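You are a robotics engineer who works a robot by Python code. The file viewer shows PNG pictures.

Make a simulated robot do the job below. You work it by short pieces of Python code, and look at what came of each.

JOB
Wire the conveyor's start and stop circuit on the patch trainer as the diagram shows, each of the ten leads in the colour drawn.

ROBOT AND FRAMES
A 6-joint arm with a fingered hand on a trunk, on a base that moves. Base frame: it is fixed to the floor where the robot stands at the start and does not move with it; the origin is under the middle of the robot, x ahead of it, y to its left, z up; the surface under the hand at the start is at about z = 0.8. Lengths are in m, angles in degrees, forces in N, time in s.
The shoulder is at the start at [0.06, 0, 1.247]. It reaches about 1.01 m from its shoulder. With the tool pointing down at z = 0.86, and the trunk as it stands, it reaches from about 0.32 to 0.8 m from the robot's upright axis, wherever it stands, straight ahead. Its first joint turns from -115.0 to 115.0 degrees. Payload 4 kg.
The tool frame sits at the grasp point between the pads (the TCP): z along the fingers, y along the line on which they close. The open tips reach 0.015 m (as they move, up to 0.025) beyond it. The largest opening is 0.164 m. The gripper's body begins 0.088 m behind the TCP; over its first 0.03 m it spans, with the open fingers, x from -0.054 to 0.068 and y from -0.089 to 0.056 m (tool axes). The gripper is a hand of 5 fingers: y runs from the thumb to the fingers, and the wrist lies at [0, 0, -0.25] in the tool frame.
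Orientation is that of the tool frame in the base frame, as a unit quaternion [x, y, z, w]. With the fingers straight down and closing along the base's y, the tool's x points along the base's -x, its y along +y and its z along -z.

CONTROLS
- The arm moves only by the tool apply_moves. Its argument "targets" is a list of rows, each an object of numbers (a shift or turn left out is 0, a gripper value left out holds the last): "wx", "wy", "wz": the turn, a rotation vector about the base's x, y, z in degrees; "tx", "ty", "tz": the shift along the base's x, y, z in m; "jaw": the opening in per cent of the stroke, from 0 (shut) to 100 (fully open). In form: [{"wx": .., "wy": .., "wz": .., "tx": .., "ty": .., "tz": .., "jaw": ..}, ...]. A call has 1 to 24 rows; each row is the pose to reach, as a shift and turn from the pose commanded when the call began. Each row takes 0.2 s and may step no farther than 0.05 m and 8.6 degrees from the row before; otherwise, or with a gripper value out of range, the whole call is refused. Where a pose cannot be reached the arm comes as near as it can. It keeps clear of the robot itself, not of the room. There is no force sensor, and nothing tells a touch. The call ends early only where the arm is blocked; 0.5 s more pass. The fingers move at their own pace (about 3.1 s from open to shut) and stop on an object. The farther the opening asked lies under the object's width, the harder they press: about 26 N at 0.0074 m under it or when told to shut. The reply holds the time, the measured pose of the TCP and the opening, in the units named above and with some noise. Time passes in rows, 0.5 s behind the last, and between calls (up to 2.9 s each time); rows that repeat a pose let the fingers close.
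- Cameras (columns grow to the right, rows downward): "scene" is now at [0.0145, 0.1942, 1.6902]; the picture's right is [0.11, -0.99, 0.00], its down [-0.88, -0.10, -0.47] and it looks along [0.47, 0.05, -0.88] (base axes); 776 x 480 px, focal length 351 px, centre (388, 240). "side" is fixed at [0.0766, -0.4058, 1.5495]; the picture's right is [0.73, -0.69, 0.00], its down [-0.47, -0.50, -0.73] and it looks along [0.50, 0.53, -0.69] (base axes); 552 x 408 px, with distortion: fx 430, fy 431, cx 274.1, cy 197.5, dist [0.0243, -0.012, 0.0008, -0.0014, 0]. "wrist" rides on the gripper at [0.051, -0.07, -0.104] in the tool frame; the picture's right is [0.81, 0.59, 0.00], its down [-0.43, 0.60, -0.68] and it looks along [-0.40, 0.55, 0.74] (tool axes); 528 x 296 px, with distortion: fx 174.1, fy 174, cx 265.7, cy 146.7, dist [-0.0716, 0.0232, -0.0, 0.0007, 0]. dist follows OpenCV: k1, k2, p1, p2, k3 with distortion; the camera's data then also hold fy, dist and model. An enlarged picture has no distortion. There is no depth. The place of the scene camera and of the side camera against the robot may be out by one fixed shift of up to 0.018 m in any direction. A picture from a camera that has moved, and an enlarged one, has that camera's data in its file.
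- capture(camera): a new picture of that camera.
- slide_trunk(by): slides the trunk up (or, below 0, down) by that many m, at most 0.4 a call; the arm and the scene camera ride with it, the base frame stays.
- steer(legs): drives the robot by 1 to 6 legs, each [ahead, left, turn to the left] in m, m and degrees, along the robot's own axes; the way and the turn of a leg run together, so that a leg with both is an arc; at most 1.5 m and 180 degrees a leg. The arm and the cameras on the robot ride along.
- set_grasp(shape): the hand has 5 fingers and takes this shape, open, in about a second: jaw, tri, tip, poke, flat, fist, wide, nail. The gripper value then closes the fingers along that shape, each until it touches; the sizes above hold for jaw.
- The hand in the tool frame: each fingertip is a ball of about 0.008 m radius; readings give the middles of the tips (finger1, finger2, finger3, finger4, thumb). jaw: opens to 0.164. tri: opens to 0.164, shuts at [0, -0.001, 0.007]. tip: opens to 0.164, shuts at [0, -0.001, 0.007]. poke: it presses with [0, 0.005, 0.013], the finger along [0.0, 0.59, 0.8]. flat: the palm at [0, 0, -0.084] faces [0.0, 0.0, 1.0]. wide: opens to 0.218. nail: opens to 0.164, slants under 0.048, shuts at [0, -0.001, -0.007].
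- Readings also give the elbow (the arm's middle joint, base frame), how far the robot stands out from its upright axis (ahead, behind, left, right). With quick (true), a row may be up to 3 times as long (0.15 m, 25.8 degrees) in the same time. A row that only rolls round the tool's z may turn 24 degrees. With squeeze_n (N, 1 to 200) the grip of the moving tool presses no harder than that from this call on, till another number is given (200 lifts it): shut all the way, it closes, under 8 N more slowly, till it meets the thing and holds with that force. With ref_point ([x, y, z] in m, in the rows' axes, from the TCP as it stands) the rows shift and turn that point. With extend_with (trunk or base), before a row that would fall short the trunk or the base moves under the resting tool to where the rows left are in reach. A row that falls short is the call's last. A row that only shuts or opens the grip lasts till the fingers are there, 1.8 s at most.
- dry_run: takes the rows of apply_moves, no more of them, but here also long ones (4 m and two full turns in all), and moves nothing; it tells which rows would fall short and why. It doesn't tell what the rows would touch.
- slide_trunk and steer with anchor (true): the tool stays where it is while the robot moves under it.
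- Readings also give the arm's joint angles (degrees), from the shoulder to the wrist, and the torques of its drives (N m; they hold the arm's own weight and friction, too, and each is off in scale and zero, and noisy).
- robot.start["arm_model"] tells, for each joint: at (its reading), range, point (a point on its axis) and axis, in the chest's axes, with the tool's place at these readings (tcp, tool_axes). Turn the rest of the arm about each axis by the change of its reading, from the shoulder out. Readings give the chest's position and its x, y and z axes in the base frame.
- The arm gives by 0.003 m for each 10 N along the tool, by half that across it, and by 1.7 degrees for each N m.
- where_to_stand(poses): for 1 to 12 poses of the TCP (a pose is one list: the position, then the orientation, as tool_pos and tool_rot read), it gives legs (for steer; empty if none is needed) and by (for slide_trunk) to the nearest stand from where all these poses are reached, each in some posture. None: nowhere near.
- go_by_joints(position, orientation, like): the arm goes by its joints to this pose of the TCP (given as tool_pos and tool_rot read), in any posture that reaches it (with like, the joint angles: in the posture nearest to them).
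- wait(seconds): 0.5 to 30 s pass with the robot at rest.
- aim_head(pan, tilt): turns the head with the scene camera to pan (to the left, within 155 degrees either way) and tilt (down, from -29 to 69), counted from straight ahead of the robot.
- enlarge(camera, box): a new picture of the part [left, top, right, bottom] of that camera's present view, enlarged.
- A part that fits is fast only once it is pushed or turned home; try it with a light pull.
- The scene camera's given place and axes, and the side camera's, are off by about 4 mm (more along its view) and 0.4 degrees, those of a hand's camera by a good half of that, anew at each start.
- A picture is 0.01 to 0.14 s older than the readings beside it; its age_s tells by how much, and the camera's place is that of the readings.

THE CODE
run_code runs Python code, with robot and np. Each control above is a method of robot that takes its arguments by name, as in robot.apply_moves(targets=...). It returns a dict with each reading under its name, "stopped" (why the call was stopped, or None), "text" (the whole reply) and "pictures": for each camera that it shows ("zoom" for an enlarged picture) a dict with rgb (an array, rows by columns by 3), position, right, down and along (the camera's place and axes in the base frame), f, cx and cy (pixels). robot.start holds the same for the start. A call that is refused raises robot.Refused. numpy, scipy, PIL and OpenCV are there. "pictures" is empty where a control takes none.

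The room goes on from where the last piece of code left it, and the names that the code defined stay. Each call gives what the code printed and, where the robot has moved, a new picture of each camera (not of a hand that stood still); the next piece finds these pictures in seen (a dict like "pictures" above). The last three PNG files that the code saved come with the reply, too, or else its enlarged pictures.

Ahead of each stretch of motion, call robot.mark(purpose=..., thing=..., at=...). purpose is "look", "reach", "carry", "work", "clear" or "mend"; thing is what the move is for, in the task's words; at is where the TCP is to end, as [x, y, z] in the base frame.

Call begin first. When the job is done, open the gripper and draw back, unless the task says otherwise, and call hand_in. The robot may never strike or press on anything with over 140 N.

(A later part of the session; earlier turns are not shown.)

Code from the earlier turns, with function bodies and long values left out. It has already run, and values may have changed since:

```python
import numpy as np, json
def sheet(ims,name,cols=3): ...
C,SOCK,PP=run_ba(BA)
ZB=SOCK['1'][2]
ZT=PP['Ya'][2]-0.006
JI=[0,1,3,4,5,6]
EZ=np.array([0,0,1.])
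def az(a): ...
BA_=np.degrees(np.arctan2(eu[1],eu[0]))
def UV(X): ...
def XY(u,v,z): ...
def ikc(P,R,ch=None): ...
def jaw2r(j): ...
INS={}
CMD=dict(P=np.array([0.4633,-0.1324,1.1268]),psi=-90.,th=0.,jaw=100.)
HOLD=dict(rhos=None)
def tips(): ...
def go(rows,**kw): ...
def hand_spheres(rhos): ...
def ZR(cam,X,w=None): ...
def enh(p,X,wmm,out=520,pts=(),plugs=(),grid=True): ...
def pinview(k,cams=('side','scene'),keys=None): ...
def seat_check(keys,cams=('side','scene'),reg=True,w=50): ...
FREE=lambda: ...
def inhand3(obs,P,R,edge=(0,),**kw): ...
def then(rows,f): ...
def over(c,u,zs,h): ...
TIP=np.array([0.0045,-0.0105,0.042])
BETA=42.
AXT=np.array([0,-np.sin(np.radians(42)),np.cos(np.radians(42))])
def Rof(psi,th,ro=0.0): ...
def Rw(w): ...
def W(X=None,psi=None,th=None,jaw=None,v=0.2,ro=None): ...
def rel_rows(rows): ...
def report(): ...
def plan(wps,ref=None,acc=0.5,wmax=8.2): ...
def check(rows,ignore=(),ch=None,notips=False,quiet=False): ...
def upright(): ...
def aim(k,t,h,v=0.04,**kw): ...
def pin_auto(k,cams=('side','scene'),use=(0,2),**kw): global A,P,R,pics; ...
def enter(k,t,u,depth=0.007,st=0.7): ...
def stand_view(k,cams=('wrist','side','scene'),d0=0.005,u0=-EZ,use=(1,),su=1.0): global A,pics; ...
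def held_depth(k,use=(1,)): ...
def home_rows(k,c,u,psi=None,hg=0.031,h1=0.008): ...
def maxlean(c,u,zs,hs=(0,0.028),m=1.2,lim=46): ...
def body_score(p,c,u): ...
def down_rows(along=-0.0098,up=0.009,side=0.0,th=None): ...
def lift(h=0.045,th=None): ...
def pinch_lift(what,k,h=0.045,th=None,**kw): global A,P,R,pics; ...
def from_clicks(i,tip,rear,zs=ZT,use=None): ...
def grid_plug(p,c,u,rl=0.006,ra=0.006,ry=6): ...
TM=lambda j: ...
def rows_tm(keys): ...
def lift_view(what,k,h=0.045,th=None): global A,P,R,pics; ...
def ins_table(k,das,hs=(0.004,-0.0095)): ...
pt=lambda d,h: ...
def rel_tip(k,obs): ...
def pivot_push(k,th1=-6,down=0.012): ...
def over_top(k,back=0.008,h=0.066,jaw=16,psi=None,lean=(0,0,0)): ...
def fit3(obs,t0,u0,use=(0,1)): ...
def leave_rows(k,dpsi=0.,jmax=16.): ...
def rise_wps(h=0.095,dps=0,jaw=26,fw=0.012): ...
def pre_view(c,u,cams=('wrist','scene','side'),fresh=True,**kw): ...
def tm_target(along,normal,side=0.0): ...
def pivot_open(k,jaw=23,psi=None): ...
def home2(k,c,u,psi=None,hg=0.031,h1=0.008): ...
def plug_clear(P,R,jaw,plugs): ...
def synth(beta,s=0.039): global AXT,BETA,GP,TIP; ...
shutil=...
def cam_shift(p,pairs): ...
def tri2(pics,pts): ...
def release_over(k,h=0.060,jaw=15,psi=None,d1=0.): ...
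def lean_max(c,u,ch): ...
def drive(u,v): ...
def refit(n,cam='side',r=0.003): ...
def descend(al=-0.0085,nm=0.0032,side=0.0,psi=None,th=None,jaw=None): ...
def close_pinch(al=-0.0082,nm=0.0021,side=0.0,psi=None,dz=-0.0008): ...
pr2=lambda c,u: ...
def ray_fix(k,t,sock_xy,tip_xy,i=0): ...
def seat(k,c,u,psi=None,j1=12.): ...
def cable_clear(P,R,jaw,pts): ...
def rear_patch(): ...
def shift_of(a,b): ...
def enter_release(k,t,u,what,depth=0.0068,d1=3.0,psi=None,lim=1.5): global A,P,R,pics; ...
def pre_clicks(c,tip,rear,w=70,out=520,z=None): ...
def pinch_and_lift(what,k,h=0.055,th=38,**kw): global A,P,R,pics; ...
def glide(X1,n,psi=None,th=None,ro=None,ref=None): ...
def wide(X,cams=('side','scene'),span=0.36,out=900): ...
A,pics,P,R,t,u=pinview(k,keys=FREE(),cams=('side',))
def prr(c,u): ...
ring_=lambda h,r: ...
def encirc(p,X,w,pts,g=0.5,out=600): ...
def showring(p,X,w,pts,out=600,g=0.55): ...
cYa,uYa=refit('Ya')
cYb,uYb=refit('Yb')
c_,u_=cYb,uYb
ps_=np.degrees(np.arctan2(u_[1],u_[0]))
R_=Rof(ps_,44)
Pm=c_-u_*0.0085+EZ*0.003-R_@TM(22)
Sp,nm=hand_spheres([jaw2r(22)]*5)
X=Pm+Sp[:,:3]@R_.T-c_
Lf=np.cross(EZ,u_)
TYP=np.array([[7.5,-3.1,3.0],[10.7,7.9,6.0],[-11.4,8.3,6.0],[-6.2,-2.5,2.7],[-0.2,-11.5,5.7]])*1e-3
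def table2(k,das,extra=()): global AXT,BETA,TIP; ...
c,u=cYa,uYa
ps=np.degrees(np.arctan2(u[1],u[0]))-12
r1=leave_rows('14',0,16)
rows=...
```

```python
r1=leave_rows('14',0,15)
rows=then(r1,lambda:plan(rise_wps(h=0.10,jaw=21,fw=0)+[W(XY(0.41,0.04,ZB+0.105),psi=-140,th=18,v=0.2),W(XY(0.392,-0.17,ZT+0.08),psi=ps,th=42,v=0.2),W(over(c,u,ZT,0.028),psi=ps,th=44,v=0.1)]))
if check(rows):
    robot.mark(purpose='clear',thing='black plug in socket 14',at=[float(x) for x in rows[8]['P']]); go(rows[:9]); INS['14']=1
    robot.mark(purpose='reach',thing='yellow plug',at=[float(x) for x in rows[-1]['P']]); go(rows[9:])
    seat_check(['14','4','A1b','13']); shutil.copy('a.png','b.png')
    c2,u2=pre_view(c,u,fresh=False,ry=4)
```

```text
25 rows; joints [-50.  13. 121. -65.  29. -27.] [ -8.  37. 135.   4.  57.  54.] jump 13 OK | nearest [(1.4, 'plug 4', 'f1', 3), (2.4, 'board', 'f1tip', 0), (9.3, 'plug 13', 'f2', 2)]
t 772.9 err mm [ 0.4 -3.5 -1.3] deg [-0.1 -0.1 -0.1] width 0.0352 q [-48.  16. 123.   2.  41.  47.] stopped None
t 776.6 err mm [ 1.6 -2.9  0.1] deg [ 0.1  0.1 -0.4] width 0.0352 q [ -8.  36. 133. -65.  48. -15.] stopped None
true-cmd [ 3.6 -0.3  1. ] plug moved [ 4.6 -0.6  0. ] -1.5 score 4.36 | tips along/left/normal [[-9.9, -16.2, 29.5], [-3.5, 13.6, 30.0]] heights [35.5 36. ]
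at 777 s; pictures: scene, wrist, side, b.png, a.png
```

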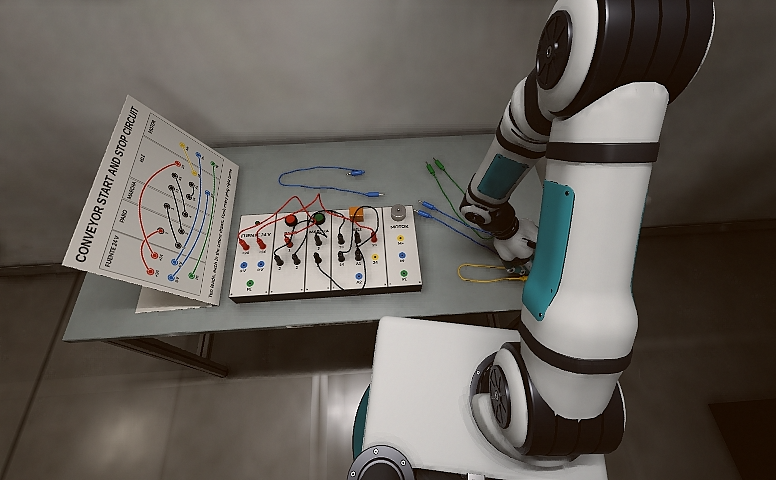

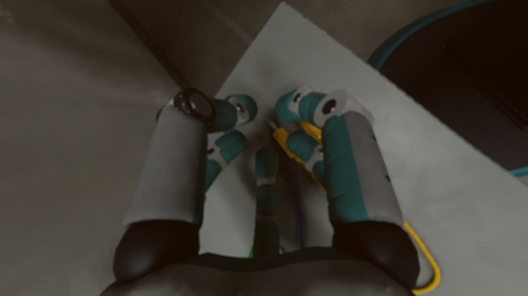

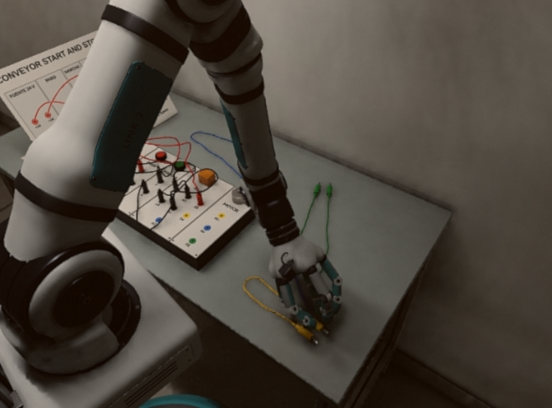

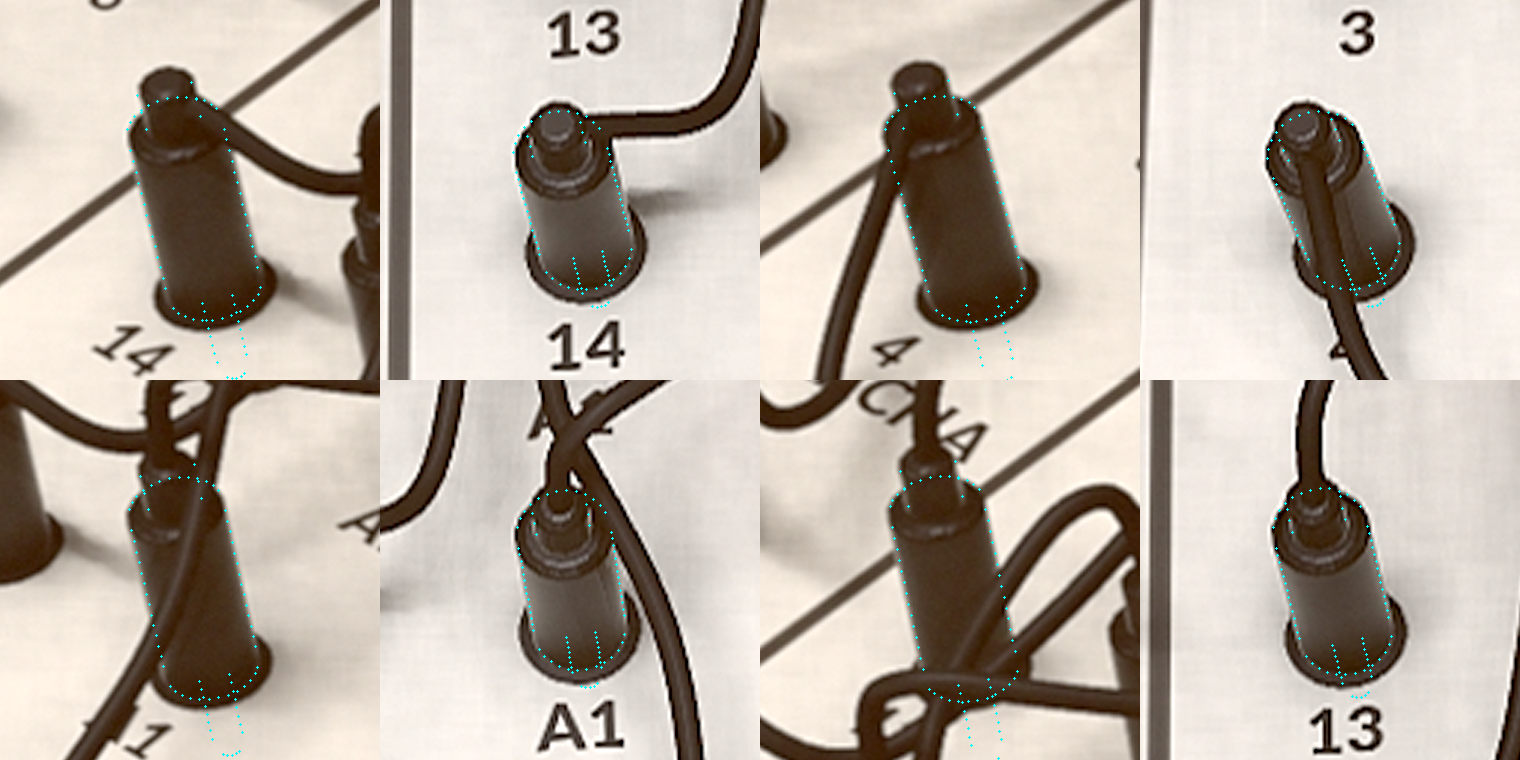

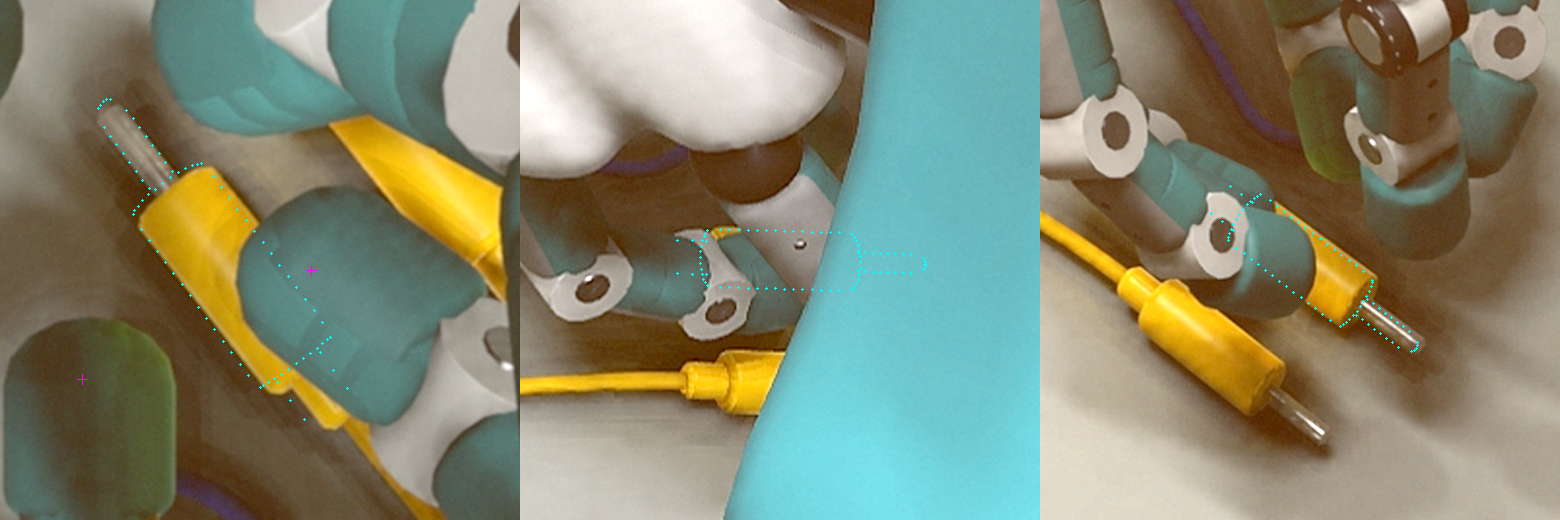

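```python
X1=tm_target(-0.0095,0.016,0.0012); X2=tm_target(-0.0095,0.007,0.0012); X3=tm_target(-0.0095,0.0035,-0.0002)
rows=rows_tm([(X1,None,None,None,1),(X2,None,None,None,2),(X3,None,None,23.5,2)])
if check(rows):
    go(rows); c2,u2=pre_view(c2,u2,ry=3)
```

```text
5 rows; joints [ -8.  39. 131. -67.  47. -13.] [ -8.  41. 131. -66.  47. -11.] jump 3 OK | nearest [(-1.0, 'table', 'f2tip', 4), (133.8, 'board', 'wrist', 4), (148.7, 'motor', 'wrist', 4)]
t 778.6 err mm [ 1.  -0.4 -1.1] deg [ 0.1 -0.3 -0.2] width 0.039 q [ -8.  40. 131. -67.  47. -11.] stopped None
true-cmd [4.4 0.2 1.2] plug moved [ 2.7  0.8 -0. ] 1.5 score 5.0 | tips along/left/normal [[-13.4, -17.6, 3.2], [-5.4, 14.6, 2.7]] heights [9.2 8.7]
at 779 s; pictures: scene, wrist, side, a.png
```

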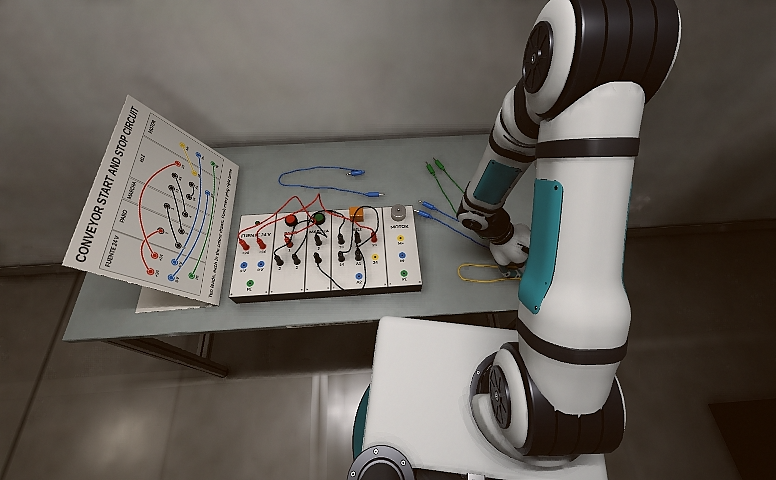

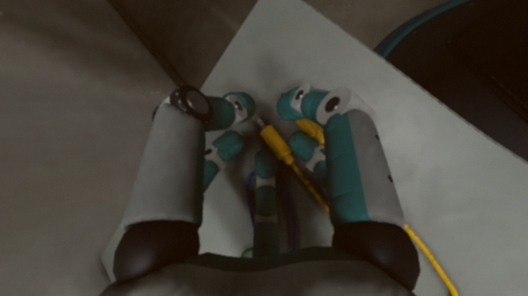

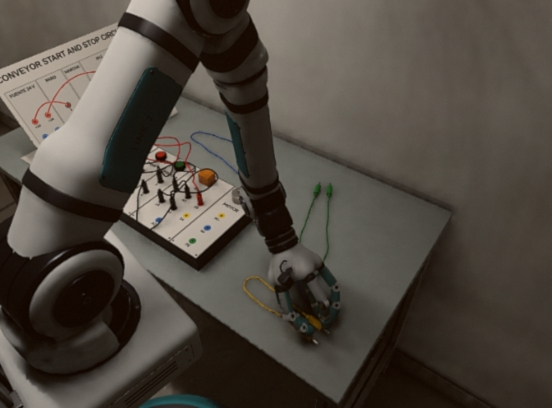

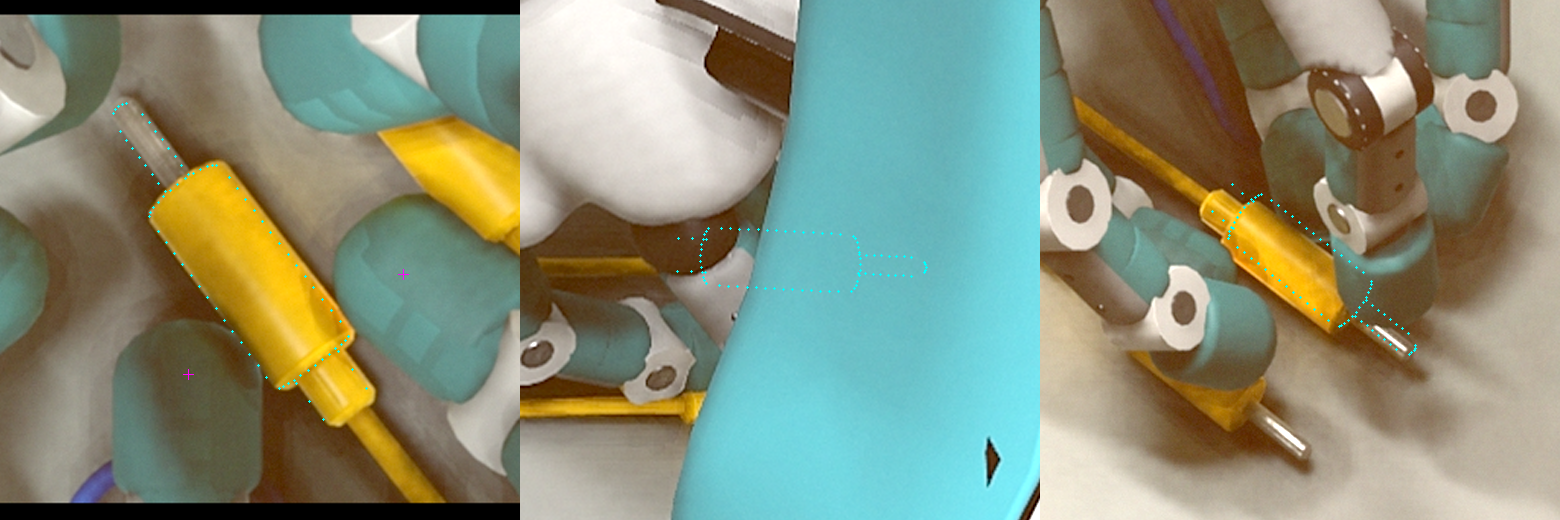

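```python
pinch_and_lift('yellow plug','24',side=-0.0004,psi=CMD['psi']+12,al=-0.008)
```

```text
6 rows; joints [-10.  41. 135. -81.  44.  -5.] [ -9.  42. 136. -81.  44.  -4.] jump 15 OK | nearest [(-2.7, 'table', 'f2tip', 4), (117.6, 'board', 'wrist', 4), (149.6, 'motor', 'wrist', 4)]
Traceback (most recent call last):
  File "code305", line 1, in <module>
    pinch_and_lift('yellow plug','24',side=-0.0004,psi=CMD['psi']+12,al=-0.008)
    ~~~~~~~~~~~~~~^^^^^^^^^^^^^^^^^^^^^^^^^^^^^^^^^^^^^^^^^^^^^^^^^^^^^^^^^^^^^
  File "code266", line 6, in pinch_and_lift
    go(rows,squeeze_n=10); T=tips()
    ~~^^^^^^^^^^^^^^^^^^^
  File "code16", line 114, in go
    r=robot.apply_moves(targets=rel_rows(rows[a:b]),**kw); upd(r)
Refused: row 1 steps farther than a row can; nothing moved
at 779 s; pictures: scene, wrist, side
```

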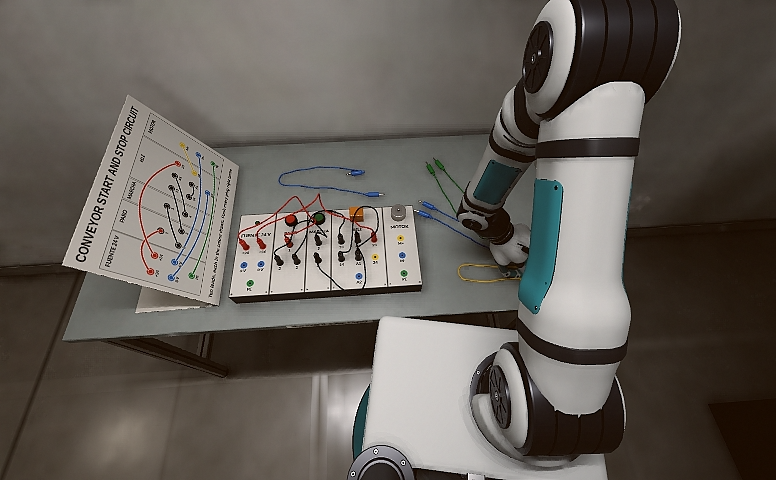

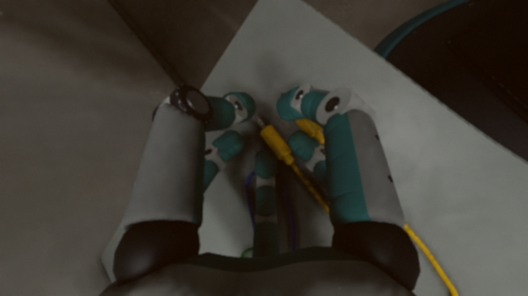

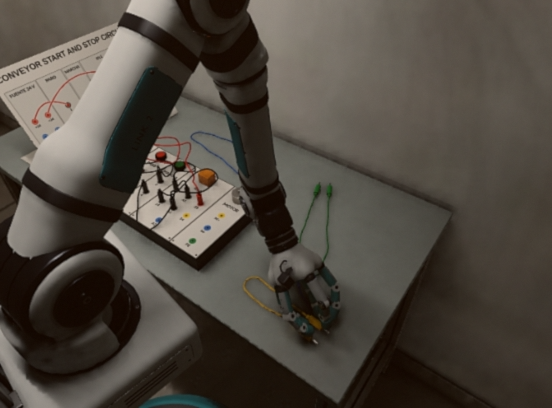

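```python
def close_pinch(al=-0.0082,nm=0.0021,side=0.0,psi=None,dz=-0.0008):
    X0=tm_target(al,nm,side); n=1 if psi is None else max(1,int(np.ceil(abs(psi-CMD['psi'])/4.5)))
    pre=[] if n==1 else [(X0+EZ*0.0005,psi,None,21,n)]
    return rows_tm(pre+[(X0,psi,None,18,1),(X0,None,None,12,2),(X0+EZ*dz*0.5,None,None,12,1),(X0+EZ*dz,None,None,5,1),(X0+EZ*dz,None,None,5,1)])
pinch_and_lift('yellow plug','24',side=-0.0004,psi=CMD['psi']+12,al=-0.008)
```

```text
9 rows; joints [-10.  40. 132. -82.  44.  -9.] [ -9.  42. 136. -72.  46.  -4.] jump 5 OK | nearest [(-2.7, 'table', 'f2tip', 7), (117.6, 'board', 'wrist', 7), (149.6, 'motor', 'wrist', 7)]
t 780.9 err mm [ 0.5 -1.4 -0.4] deg [-0.1 -0.1 -0.2] width 0.0234 q [-10.  41. 135. -80.  44.  -5.] stopped None
tips mm [[10.3, -5.7, 2.2], [11.1, 5.9, 1.6], [-11.3, 7.0, 3.0], [-9.2, -5.0, 1.0], [0.3, -12.4, 2.4]]
tips mm [[10.3, -5.7, 2.2], [11.1, 5.9, 1.6], [-11.3, 7.0, 3.0], [-9.2, -5.0, 1.0], [0.3, -12.4, 2.4]]
t 782.2 err mm [ 0.9 -1.2 -1.2] deg [-0.1 -0.3  0.3] width 0.0206 q [ -6.  27. 140. -74.  40. -19.] stopped None
tips mm [[9.4, -4.8, 2.5], [9.5, 7.7, 3.4], [-11.7, 7.8, 3.6], [-8.6, -2.2, 0.9], [-0.4, -11.2, 2.9]]
at 783 s; pictures: scene, wrist, side, a.png
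```

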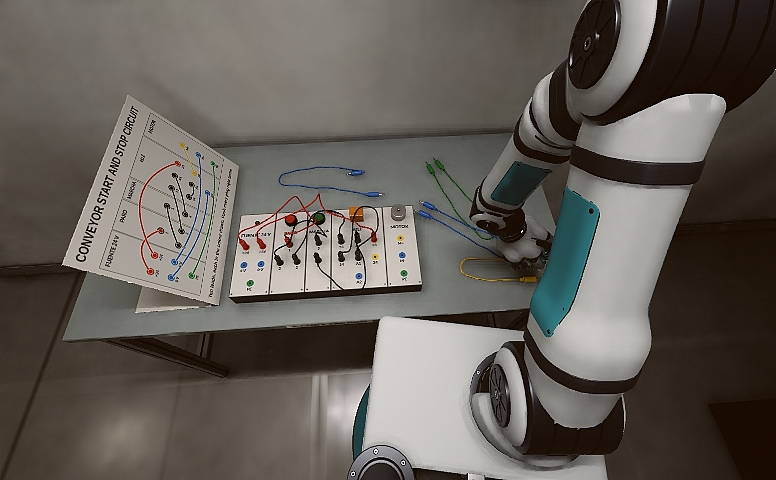

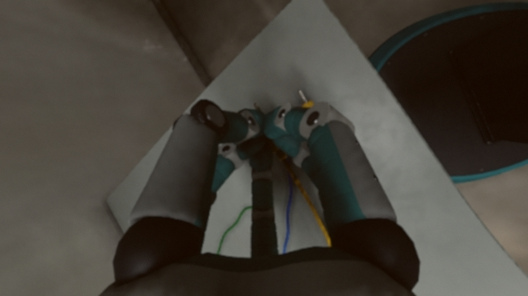

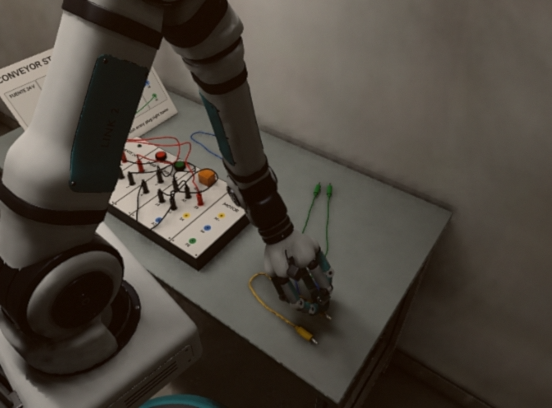

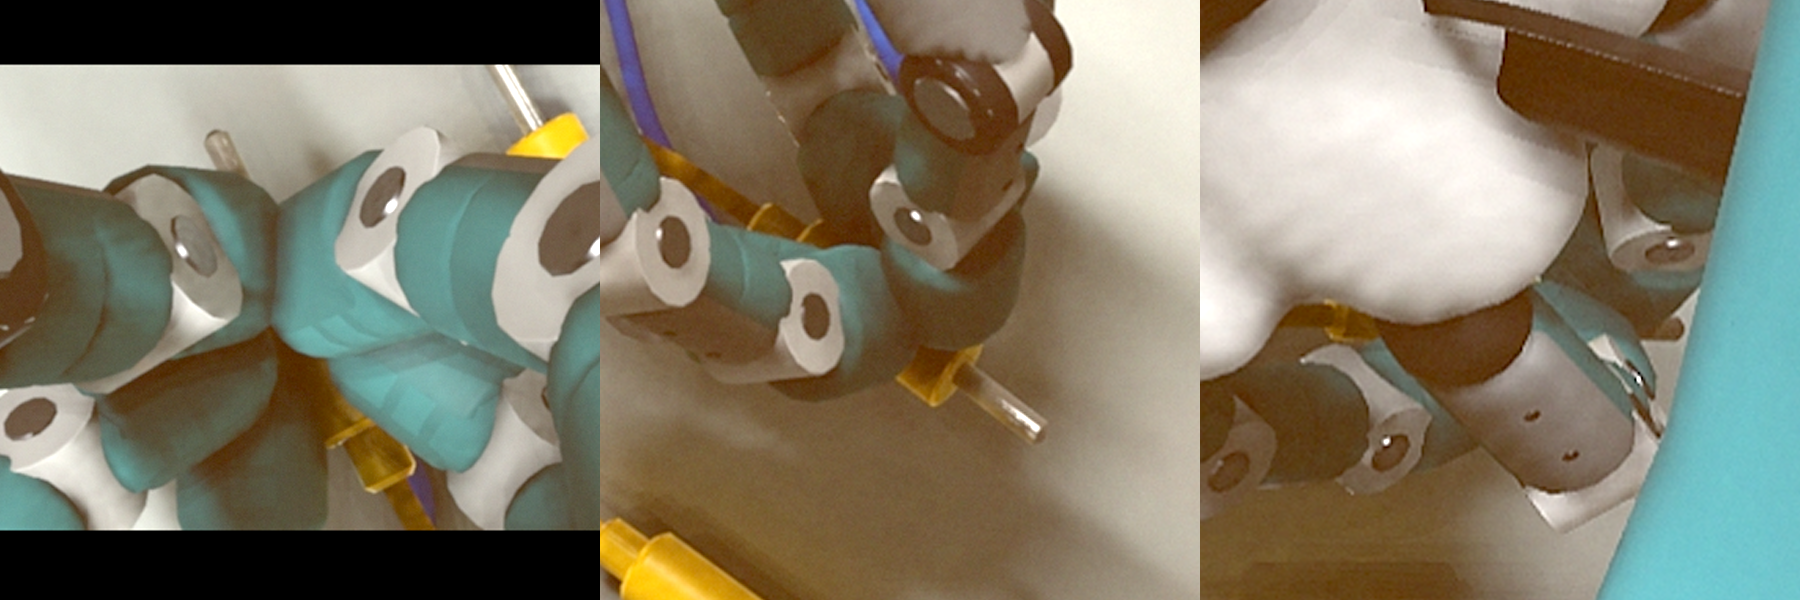

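```python
t,u=inhand3([(0,(213,131),0),(0,(390,482),0.053)],P,R,edge=(),beta=(49,3),sp=(0.040,0.002),ax=(0,0.1))
RE=TIP-AXT*0.053
k='24'; S_=SOCK[k]; o=upright(); o['th']=max(o['th'],-48); o['ro']*=0.5; ps=BA_+180+106-360
ins_table(k,(100,106,110),hs=(0.004,-0.007))
wps=[W(XY(0.415,-0.17,ZB+0.045),psi=-76,th=14,v=0.15),
     W(XY(0.435,-0.02,ZB+0.07),psi=-66,th=-22,v=0.17),
     W(XY(0.43,0.11,ZB+0.06),psi=ps,th=o['th']+3,ro=o['ro'],v=0.12),
     W(S_+EZ*0.036,th=o['th'],v=0.07),W(S_+EZ*0.013,v=0.05)]
rows=plan(wps,ref=TIP); check(rows)
for w in rows[::2]:
    Rr=Rw(w); re=w['P']+Rr@RE; q=ikc(w['P'],Rr); print(np.round(UV(w['P']+Rr@TIP)-[0,0,ZB],3),round(w['psi']),round(w['th']),'span',round(np.linalg.norm(re-XY(0.36,-0.19,ZT)),3),None if q is None else np.round(q[JI]).astype(int))
```

```text
tip [ -0.5 -16.4  32.5] axis [-0.001 -0.756  0.654] beta 49.2 pinch from tip 37.2 off axis 6.2 thumb behind tip 23.3 [ 0.01  0.02 -0.04 -0.04 -0.1  -0.03 -0.   -0.28  0.01]
100 [(0.5, 'board', 'f5'), (16.9, 'plug 23', 'f4'), (30.7, 'plug A1b', 'f3tip')] 2.7 [[129, 68, 53, -162], [133, 60, 38, -145], [132, 36, 28, -111], [129, 0, 30, -68]]
106 [(0.5, 'board', 'f5'), (12.7, 'plug 23', 'f4'), (29.5, 'plug A1b', 'f3tip')] 1.9 [[126, 62, 55, -160], [130, 55, 41, -145], [131, 34, 30, -115], [129, 0, 30, -74]]
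110 [(0.5, 'board', 'f5'), (9.6, 'plug 23', 'f4'), (28.7, 'plug A1b', 'f3tip')] 0.9 [[123, 58, 57, -160], [129, 51, 42, -145], [130, 32, 31, -118], [129, 0, 30, -78]]
21 rows; joints [ -11.    9.  127.  -69.   28. -158.] [  0.  35. 142.  61.  58. -26.] jump 21 OK | nearest [(19.3, 'plug 23', 'f4', 20), (22.0, 'board', 'f5', 20), (33.4, 'plug A1b', 'f3tip', 20)]
[ 0.394 -0.234  0.017] -84 34 span 0.079 [ -6  24 141 -69  36 -26]
[ 0.41  -0.188  0.039] -78 19 span 0.125 [ -3  14 142 -43  28 -60]
[ 0.422 -0.133  0.054] -73 4 span 0.174 [ -1   9 139  -8  30 -99]
[ 0.431 -0.071  0.066] -68 -11 span 0.224 [   0   10  135   16   39 -125]
[ 0.435 -0.012  0.07 ] -66 -24 span 0.267 [   0   14  132   30   48 -137]
[0.434 0.034 0.068] -65 -33 span 0.298 [  -2   18  130   39   53 -144]
[0.432 0.08  0.064] -64 -41 span 0.328 [  -4   23  129   47   57 -149]
[0.43  0.118 0.058] -64 -46 span 0.355 [  -7   26  128   53   58 -152]
[0.428 0.143 0.049] -64 -47 span 0.372 [ -10   29  128   57   57 -153]
[0.427 0.156 0.031] -64 -48 span 0.376 [ -11   32  128   60   56 -156]
[0.427 0.156 0.013] -64 -48 span 0.371 [ -11   35  127   61   55 -158]
at 783 s; pictures: none, as the robot has not moved
```

```python
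robot.mark(purpose='carry',thing='yellow plug to socket 24',at=[float(x) for x in rows[-1]['P']])
go(rows); tips()
A,pics,P,R,t,u=pinview(k,keys=FREE(),cams=('side','scene'))
wide(XY(0.42,0.06,ZB+0.02),span=0.42)
```

```text
t 788.0 err mm [ 2.4 -2.8  0.1] deg [-0.1 -0.1  0.1] width 0.0077 q [ -11.   34.  127.   60.   55. -158.] stopped None
tips mm [[12.3, -4.2, 7.3], [8.0, 9.9, 7.8], [-8.1, 10.3, 6.7], [-11.5, -4.7, 6.8], [0.4, -13.0, 5.9]]
wrist M-(4.0,4.6|8.5,48)
 -> [ 2.32 -3.91 -0.78 -0.17 -0.1  -0.11] rms 0.1
true-cmd [ 0.6 -1.1  0.4] tip-socket [ 0.54 -1.1  13.43] axis [ 0.0087 -0.0187 -0.9998]
at 788 s; pictures: scene, wrist, side, a.png, w.png
```

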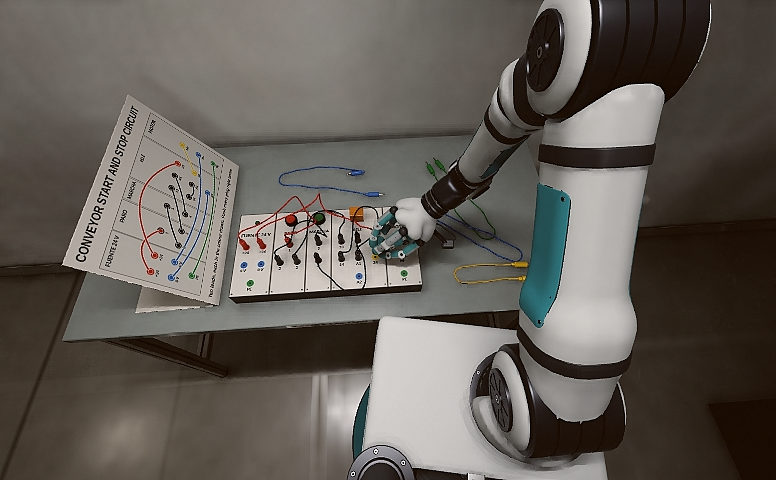

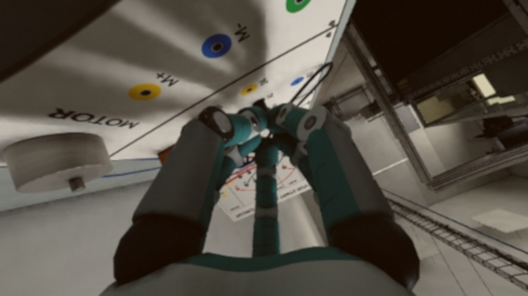

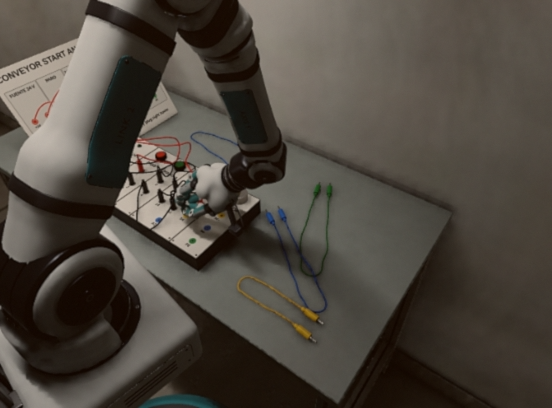

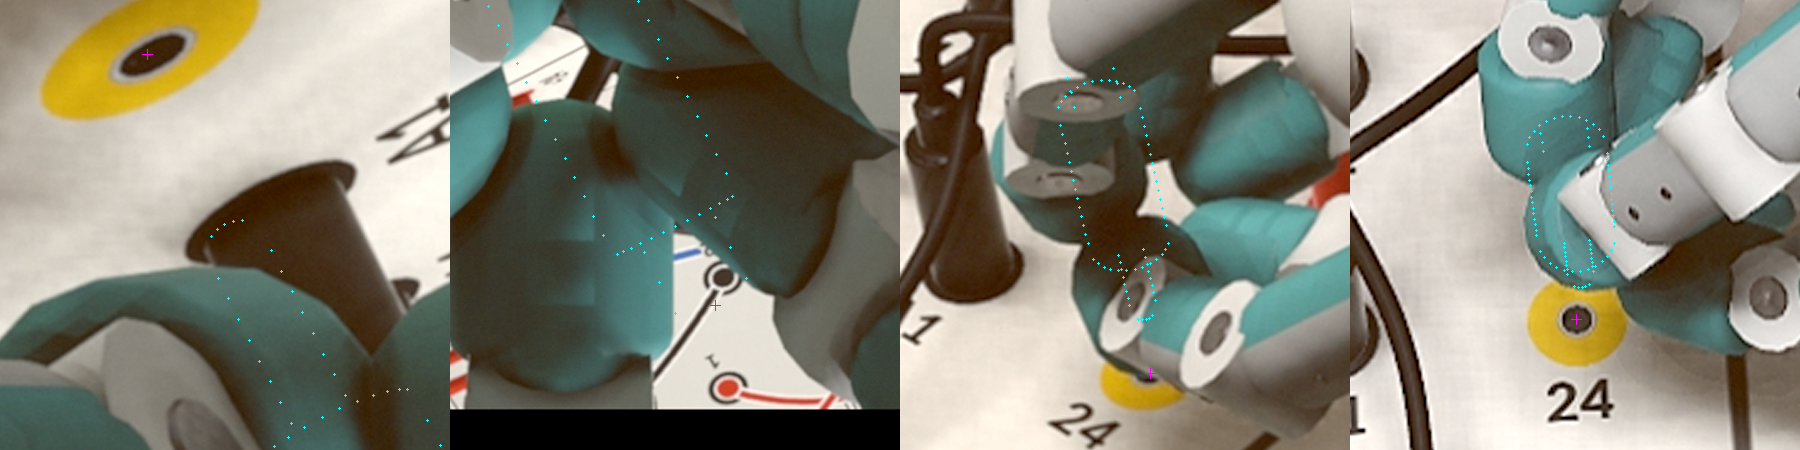

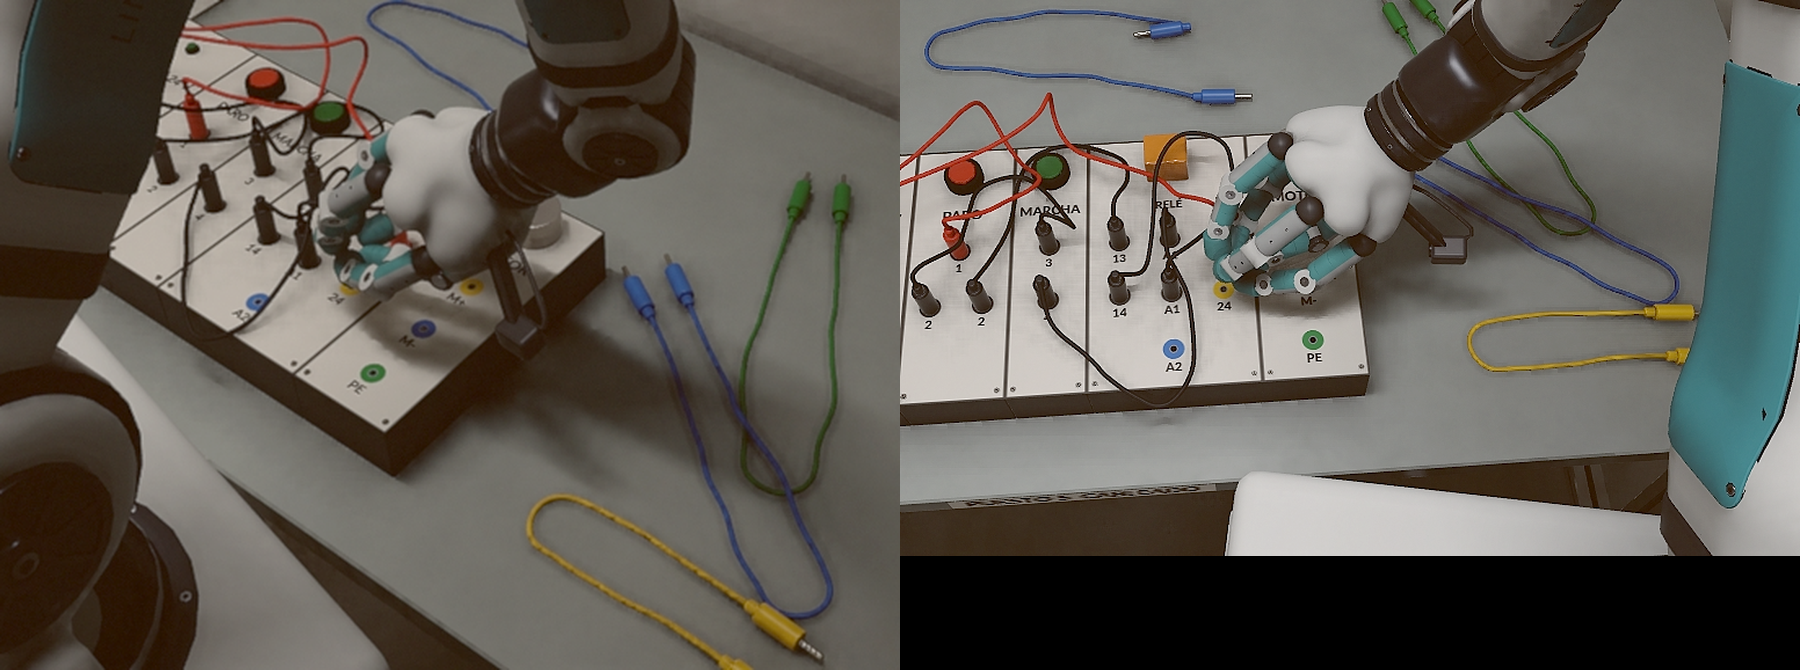

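```python
HOLD['rhos']=None
X=XY(0.395,-0.2,ZT+0.006)
pics=[ZR('side',X),ZR('scene',X)]
A=[enh(p,X,130,out=800) for p in pics]; sheet([a[0] for a in A],'a.png')
```

```text
at 788 s; pictures: a.png
```

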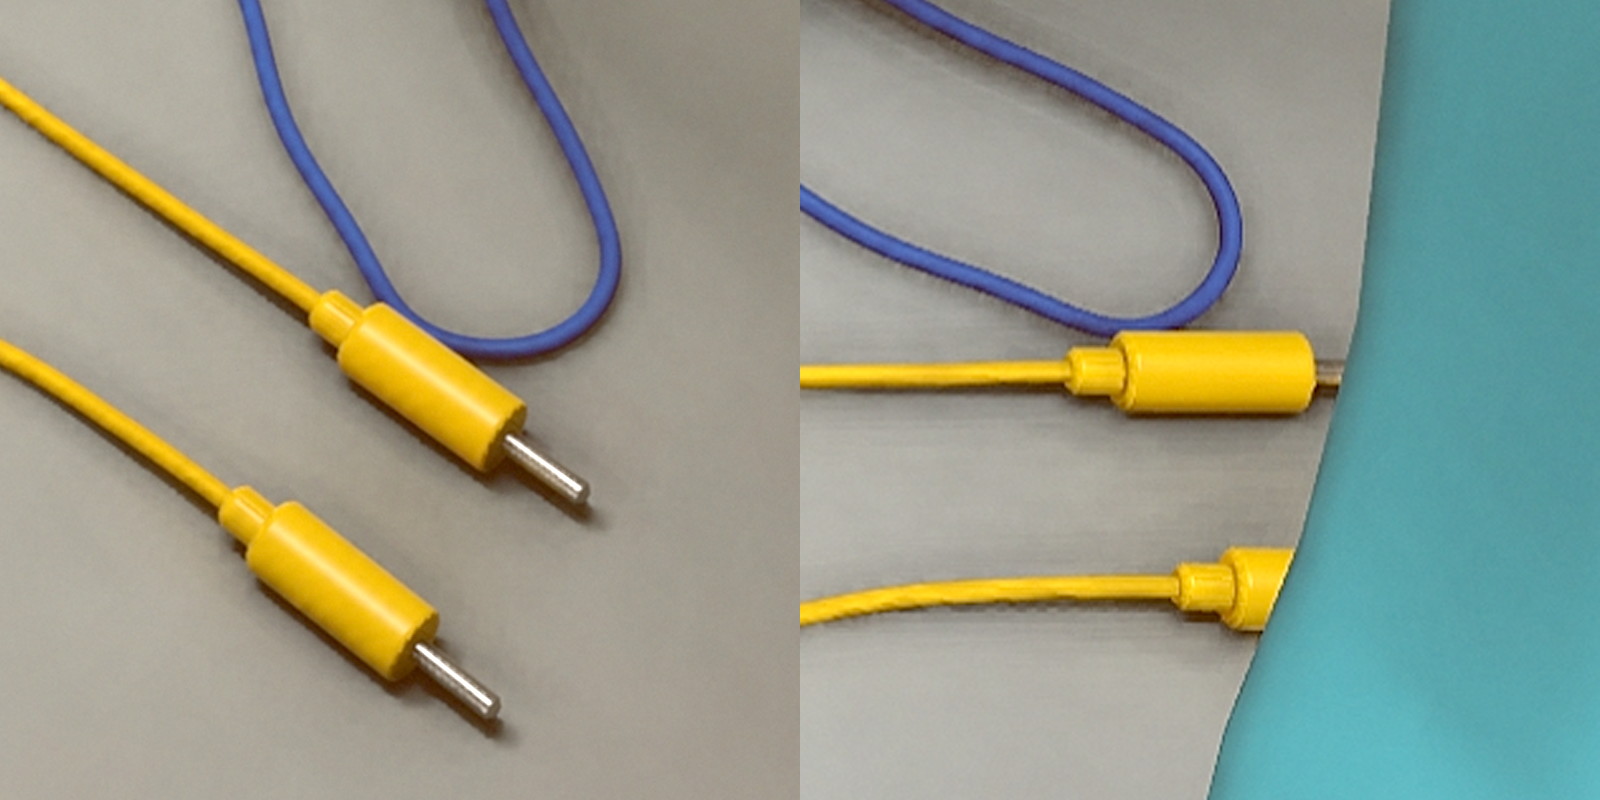

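```python
cYb,uYb=refit((cYb,uYb),r=0.008)
c0=XY(0.397,-0.2,ZT+0.006); cYa,uYa=refit((c0,uYa),r=0.008)
sheet([enh(ZR('side',X),X,130,out=600,plugs=[(cYa,uYa),(cYb,uYb)])[0]],'a.png')
c,u=cYb,uYb; ps=np.degrees(np.arctan2(u[1],u[0])); R_=Rof(ps,44); Pm=c-u*0.0085+EZ*0.002-R_@TM(23); print(plug_clear(Pm,R_,23,{'own':(c,u),'other':(cYa,uYa)}))
rows=plan([W(XY(0.427,0.135,ZB+0.075),v=0.1),W(XY(0.41,-0.02,ZB+0.09),psi=-70,th=-10,ro=0,jaw=16,v=0.2),W(XY(0.365,-0.17,ZT+0.08),psi=ps,th=40,jaw=23,v=0.2),W(over(c,u,ZT,0.028),psi=ps,th=44,v=0.1)])
check(rows)
```

```text
 [ 0.361  -0.211   0.8035] -99.0 5.0
 [ 0.4007 -0.2027  0.8035] -96.8 5.0
[('own', 0.9, 'f2tip'), ('other', 1.9, 'f3')]
18 rows; joints [ -14.    5.  127.  -77.   31. -157.] [ -2.  34. 146.  59.  57.  -7.] jump 18 OK | nearest [(24.4, 'table', 'f2tip', 17), (25.6, 'plug 23', 'f4', 0), (32.6, 'board', 'f5', 0)]
at 788 s; pictures: a.png
```

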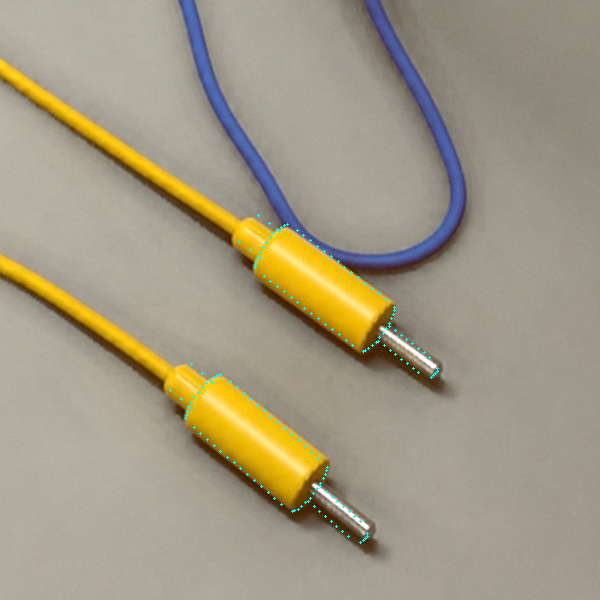

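```python
rows=plan([W(XY(0.427,0.135,ZB+0.075),v=0.1),W(XY(0.41,-0.02,ZB+0.09),psi=-70,th=-10,ro=0,jaw=16,v=0.2),W(XY(0.37,-0.17,ZT+0.075),psi=ps,th=40,jaw=23,v=0.2),W(over(c,u,ZT,0.026)+np.array([0.002,0,0]),psi=ps,th=44,v=0.1)])
if check(rows):
    robot.mark(purpose='mend',thing='yellow lead, after its plug slipped',at=[float(x) for x in rows[-1]['P']]); go(rows)
    c2,u2=pre_view(c+np.array([0.005,0,0]),u,ry=4)
```

```text
17 rows; joints [ -14.    6.  127.  -77.   31. -157.] [ -2.  35. 145.  59.  57.  -7.] jump 19 OK | nearest [(22.4, 'table', 'f2tip', 16), (26.3, 'plug 23', 'f4', 0), (33.2, 'board', 'f5', 0)]
t 791.9 err mm [ 0.6 -0.8 -0.3] deg [ 0.2 -0.1  0.3] width 0.037 q [-10.  34. 141. -77.  45.  -7.] stopped None
true-cmd [2.  1.  1.5] plug moved [-1.8  0.6 -0. ] 2.5 score 4.38 | tips along/left/normal [[-8.3, -14.6, 27.4], [-6.8, 16.8, 26.3]] heights [33.4 32.3]
at 792 s; pictures: scene, wrist, side, a.png
```

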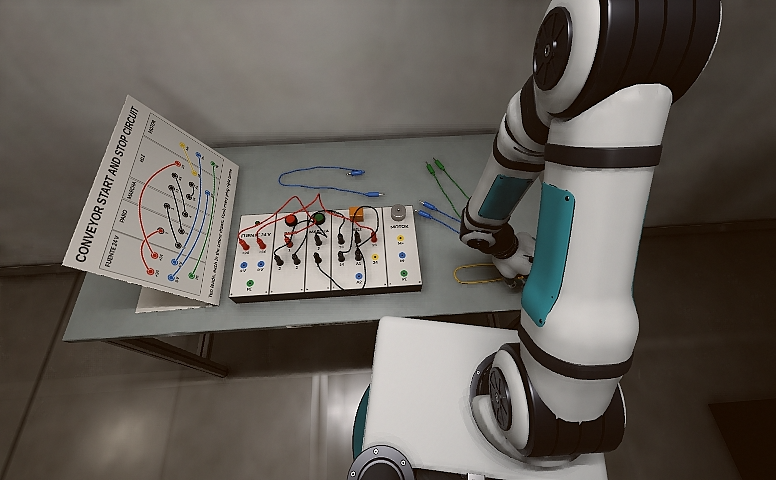

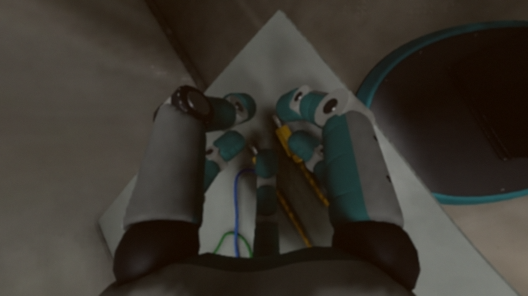

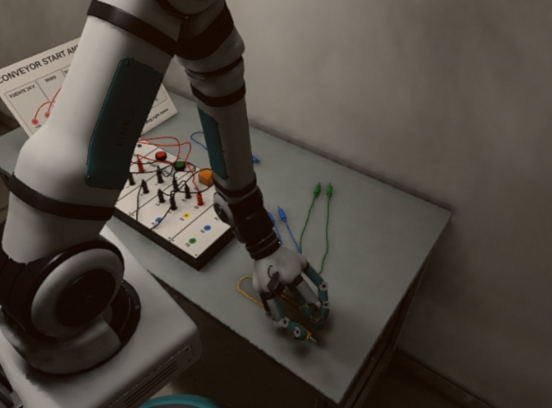

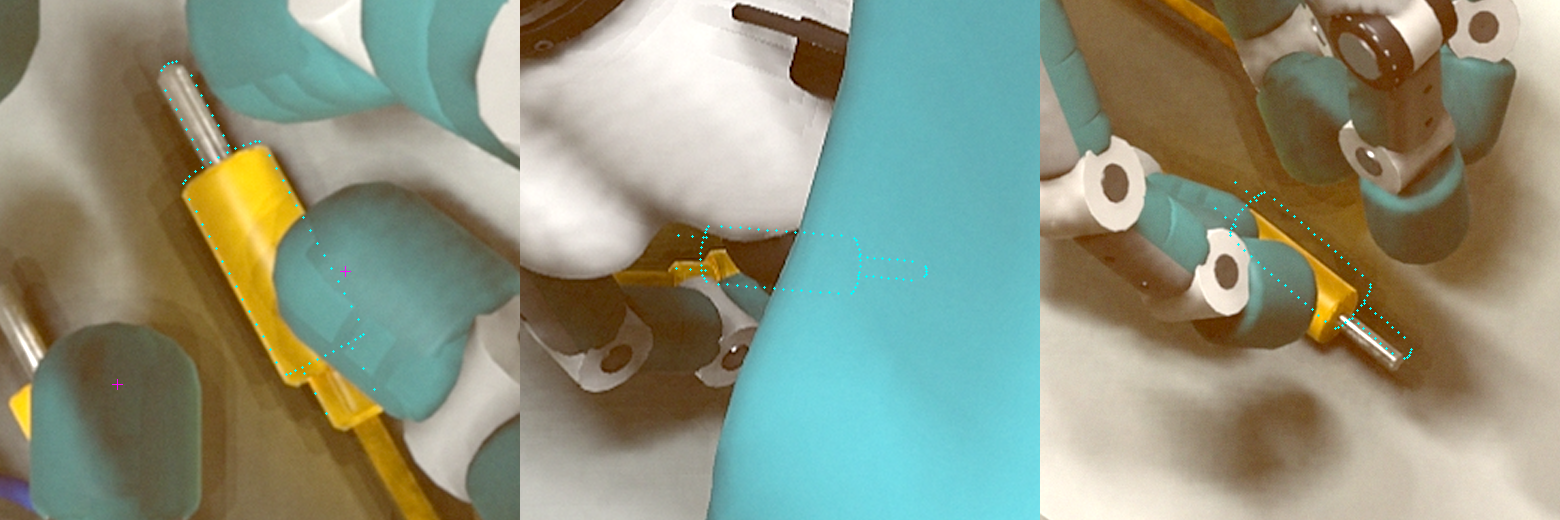

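```python
rows=descend(al=-0.0088,nm=0.003,side=0.0003,psi=CMD['psi']+2)
if check(rows):
    robot.mark(purpose='reach',thing='yellow plug',at=[float(x) for x in rows[-1]['P']])
    go(rows); tips(); c2,u2=pre_view(c2,u2,ry=2)
```

```text
4 rows; joints [-10.  36. 140. -82.  44.  -5.] [-10.  39. 140. -79.  45.  -1.] jump 2 OK | nearest [(-1.5, 'table', 'f2tip', 3), (126.2, 'board', 'wrist', 3), (171.1, 'motor', 'wrist', 3)]
t 793.9 err mm [ 0.9 -1.5 -1.3] deg [0.3 0.  0.1] width 0.0368 q [-10.  38. 140. -82.  44.  -2.] stopped None
tips mm [[24.7, -8.8, 7.4], [15.6, 20.9, 6.5], [-14.6, 20.8, 5.4], [-25.7, -8.1, 6.7], [0.2, -27.5, 6.3]]
true-cmd [ 3.1 -0.5  1.5] plug moved [ 0.5 -0.3  0. ] -0.5 score 5.0 | tips along/left/normal [[-7.2, -14.9, 3.5], [-8.0, 15.3, 4.3]] heights [ 9.5 10.3]
at 794 s; pictures: scene, wrist, side, a.png
```

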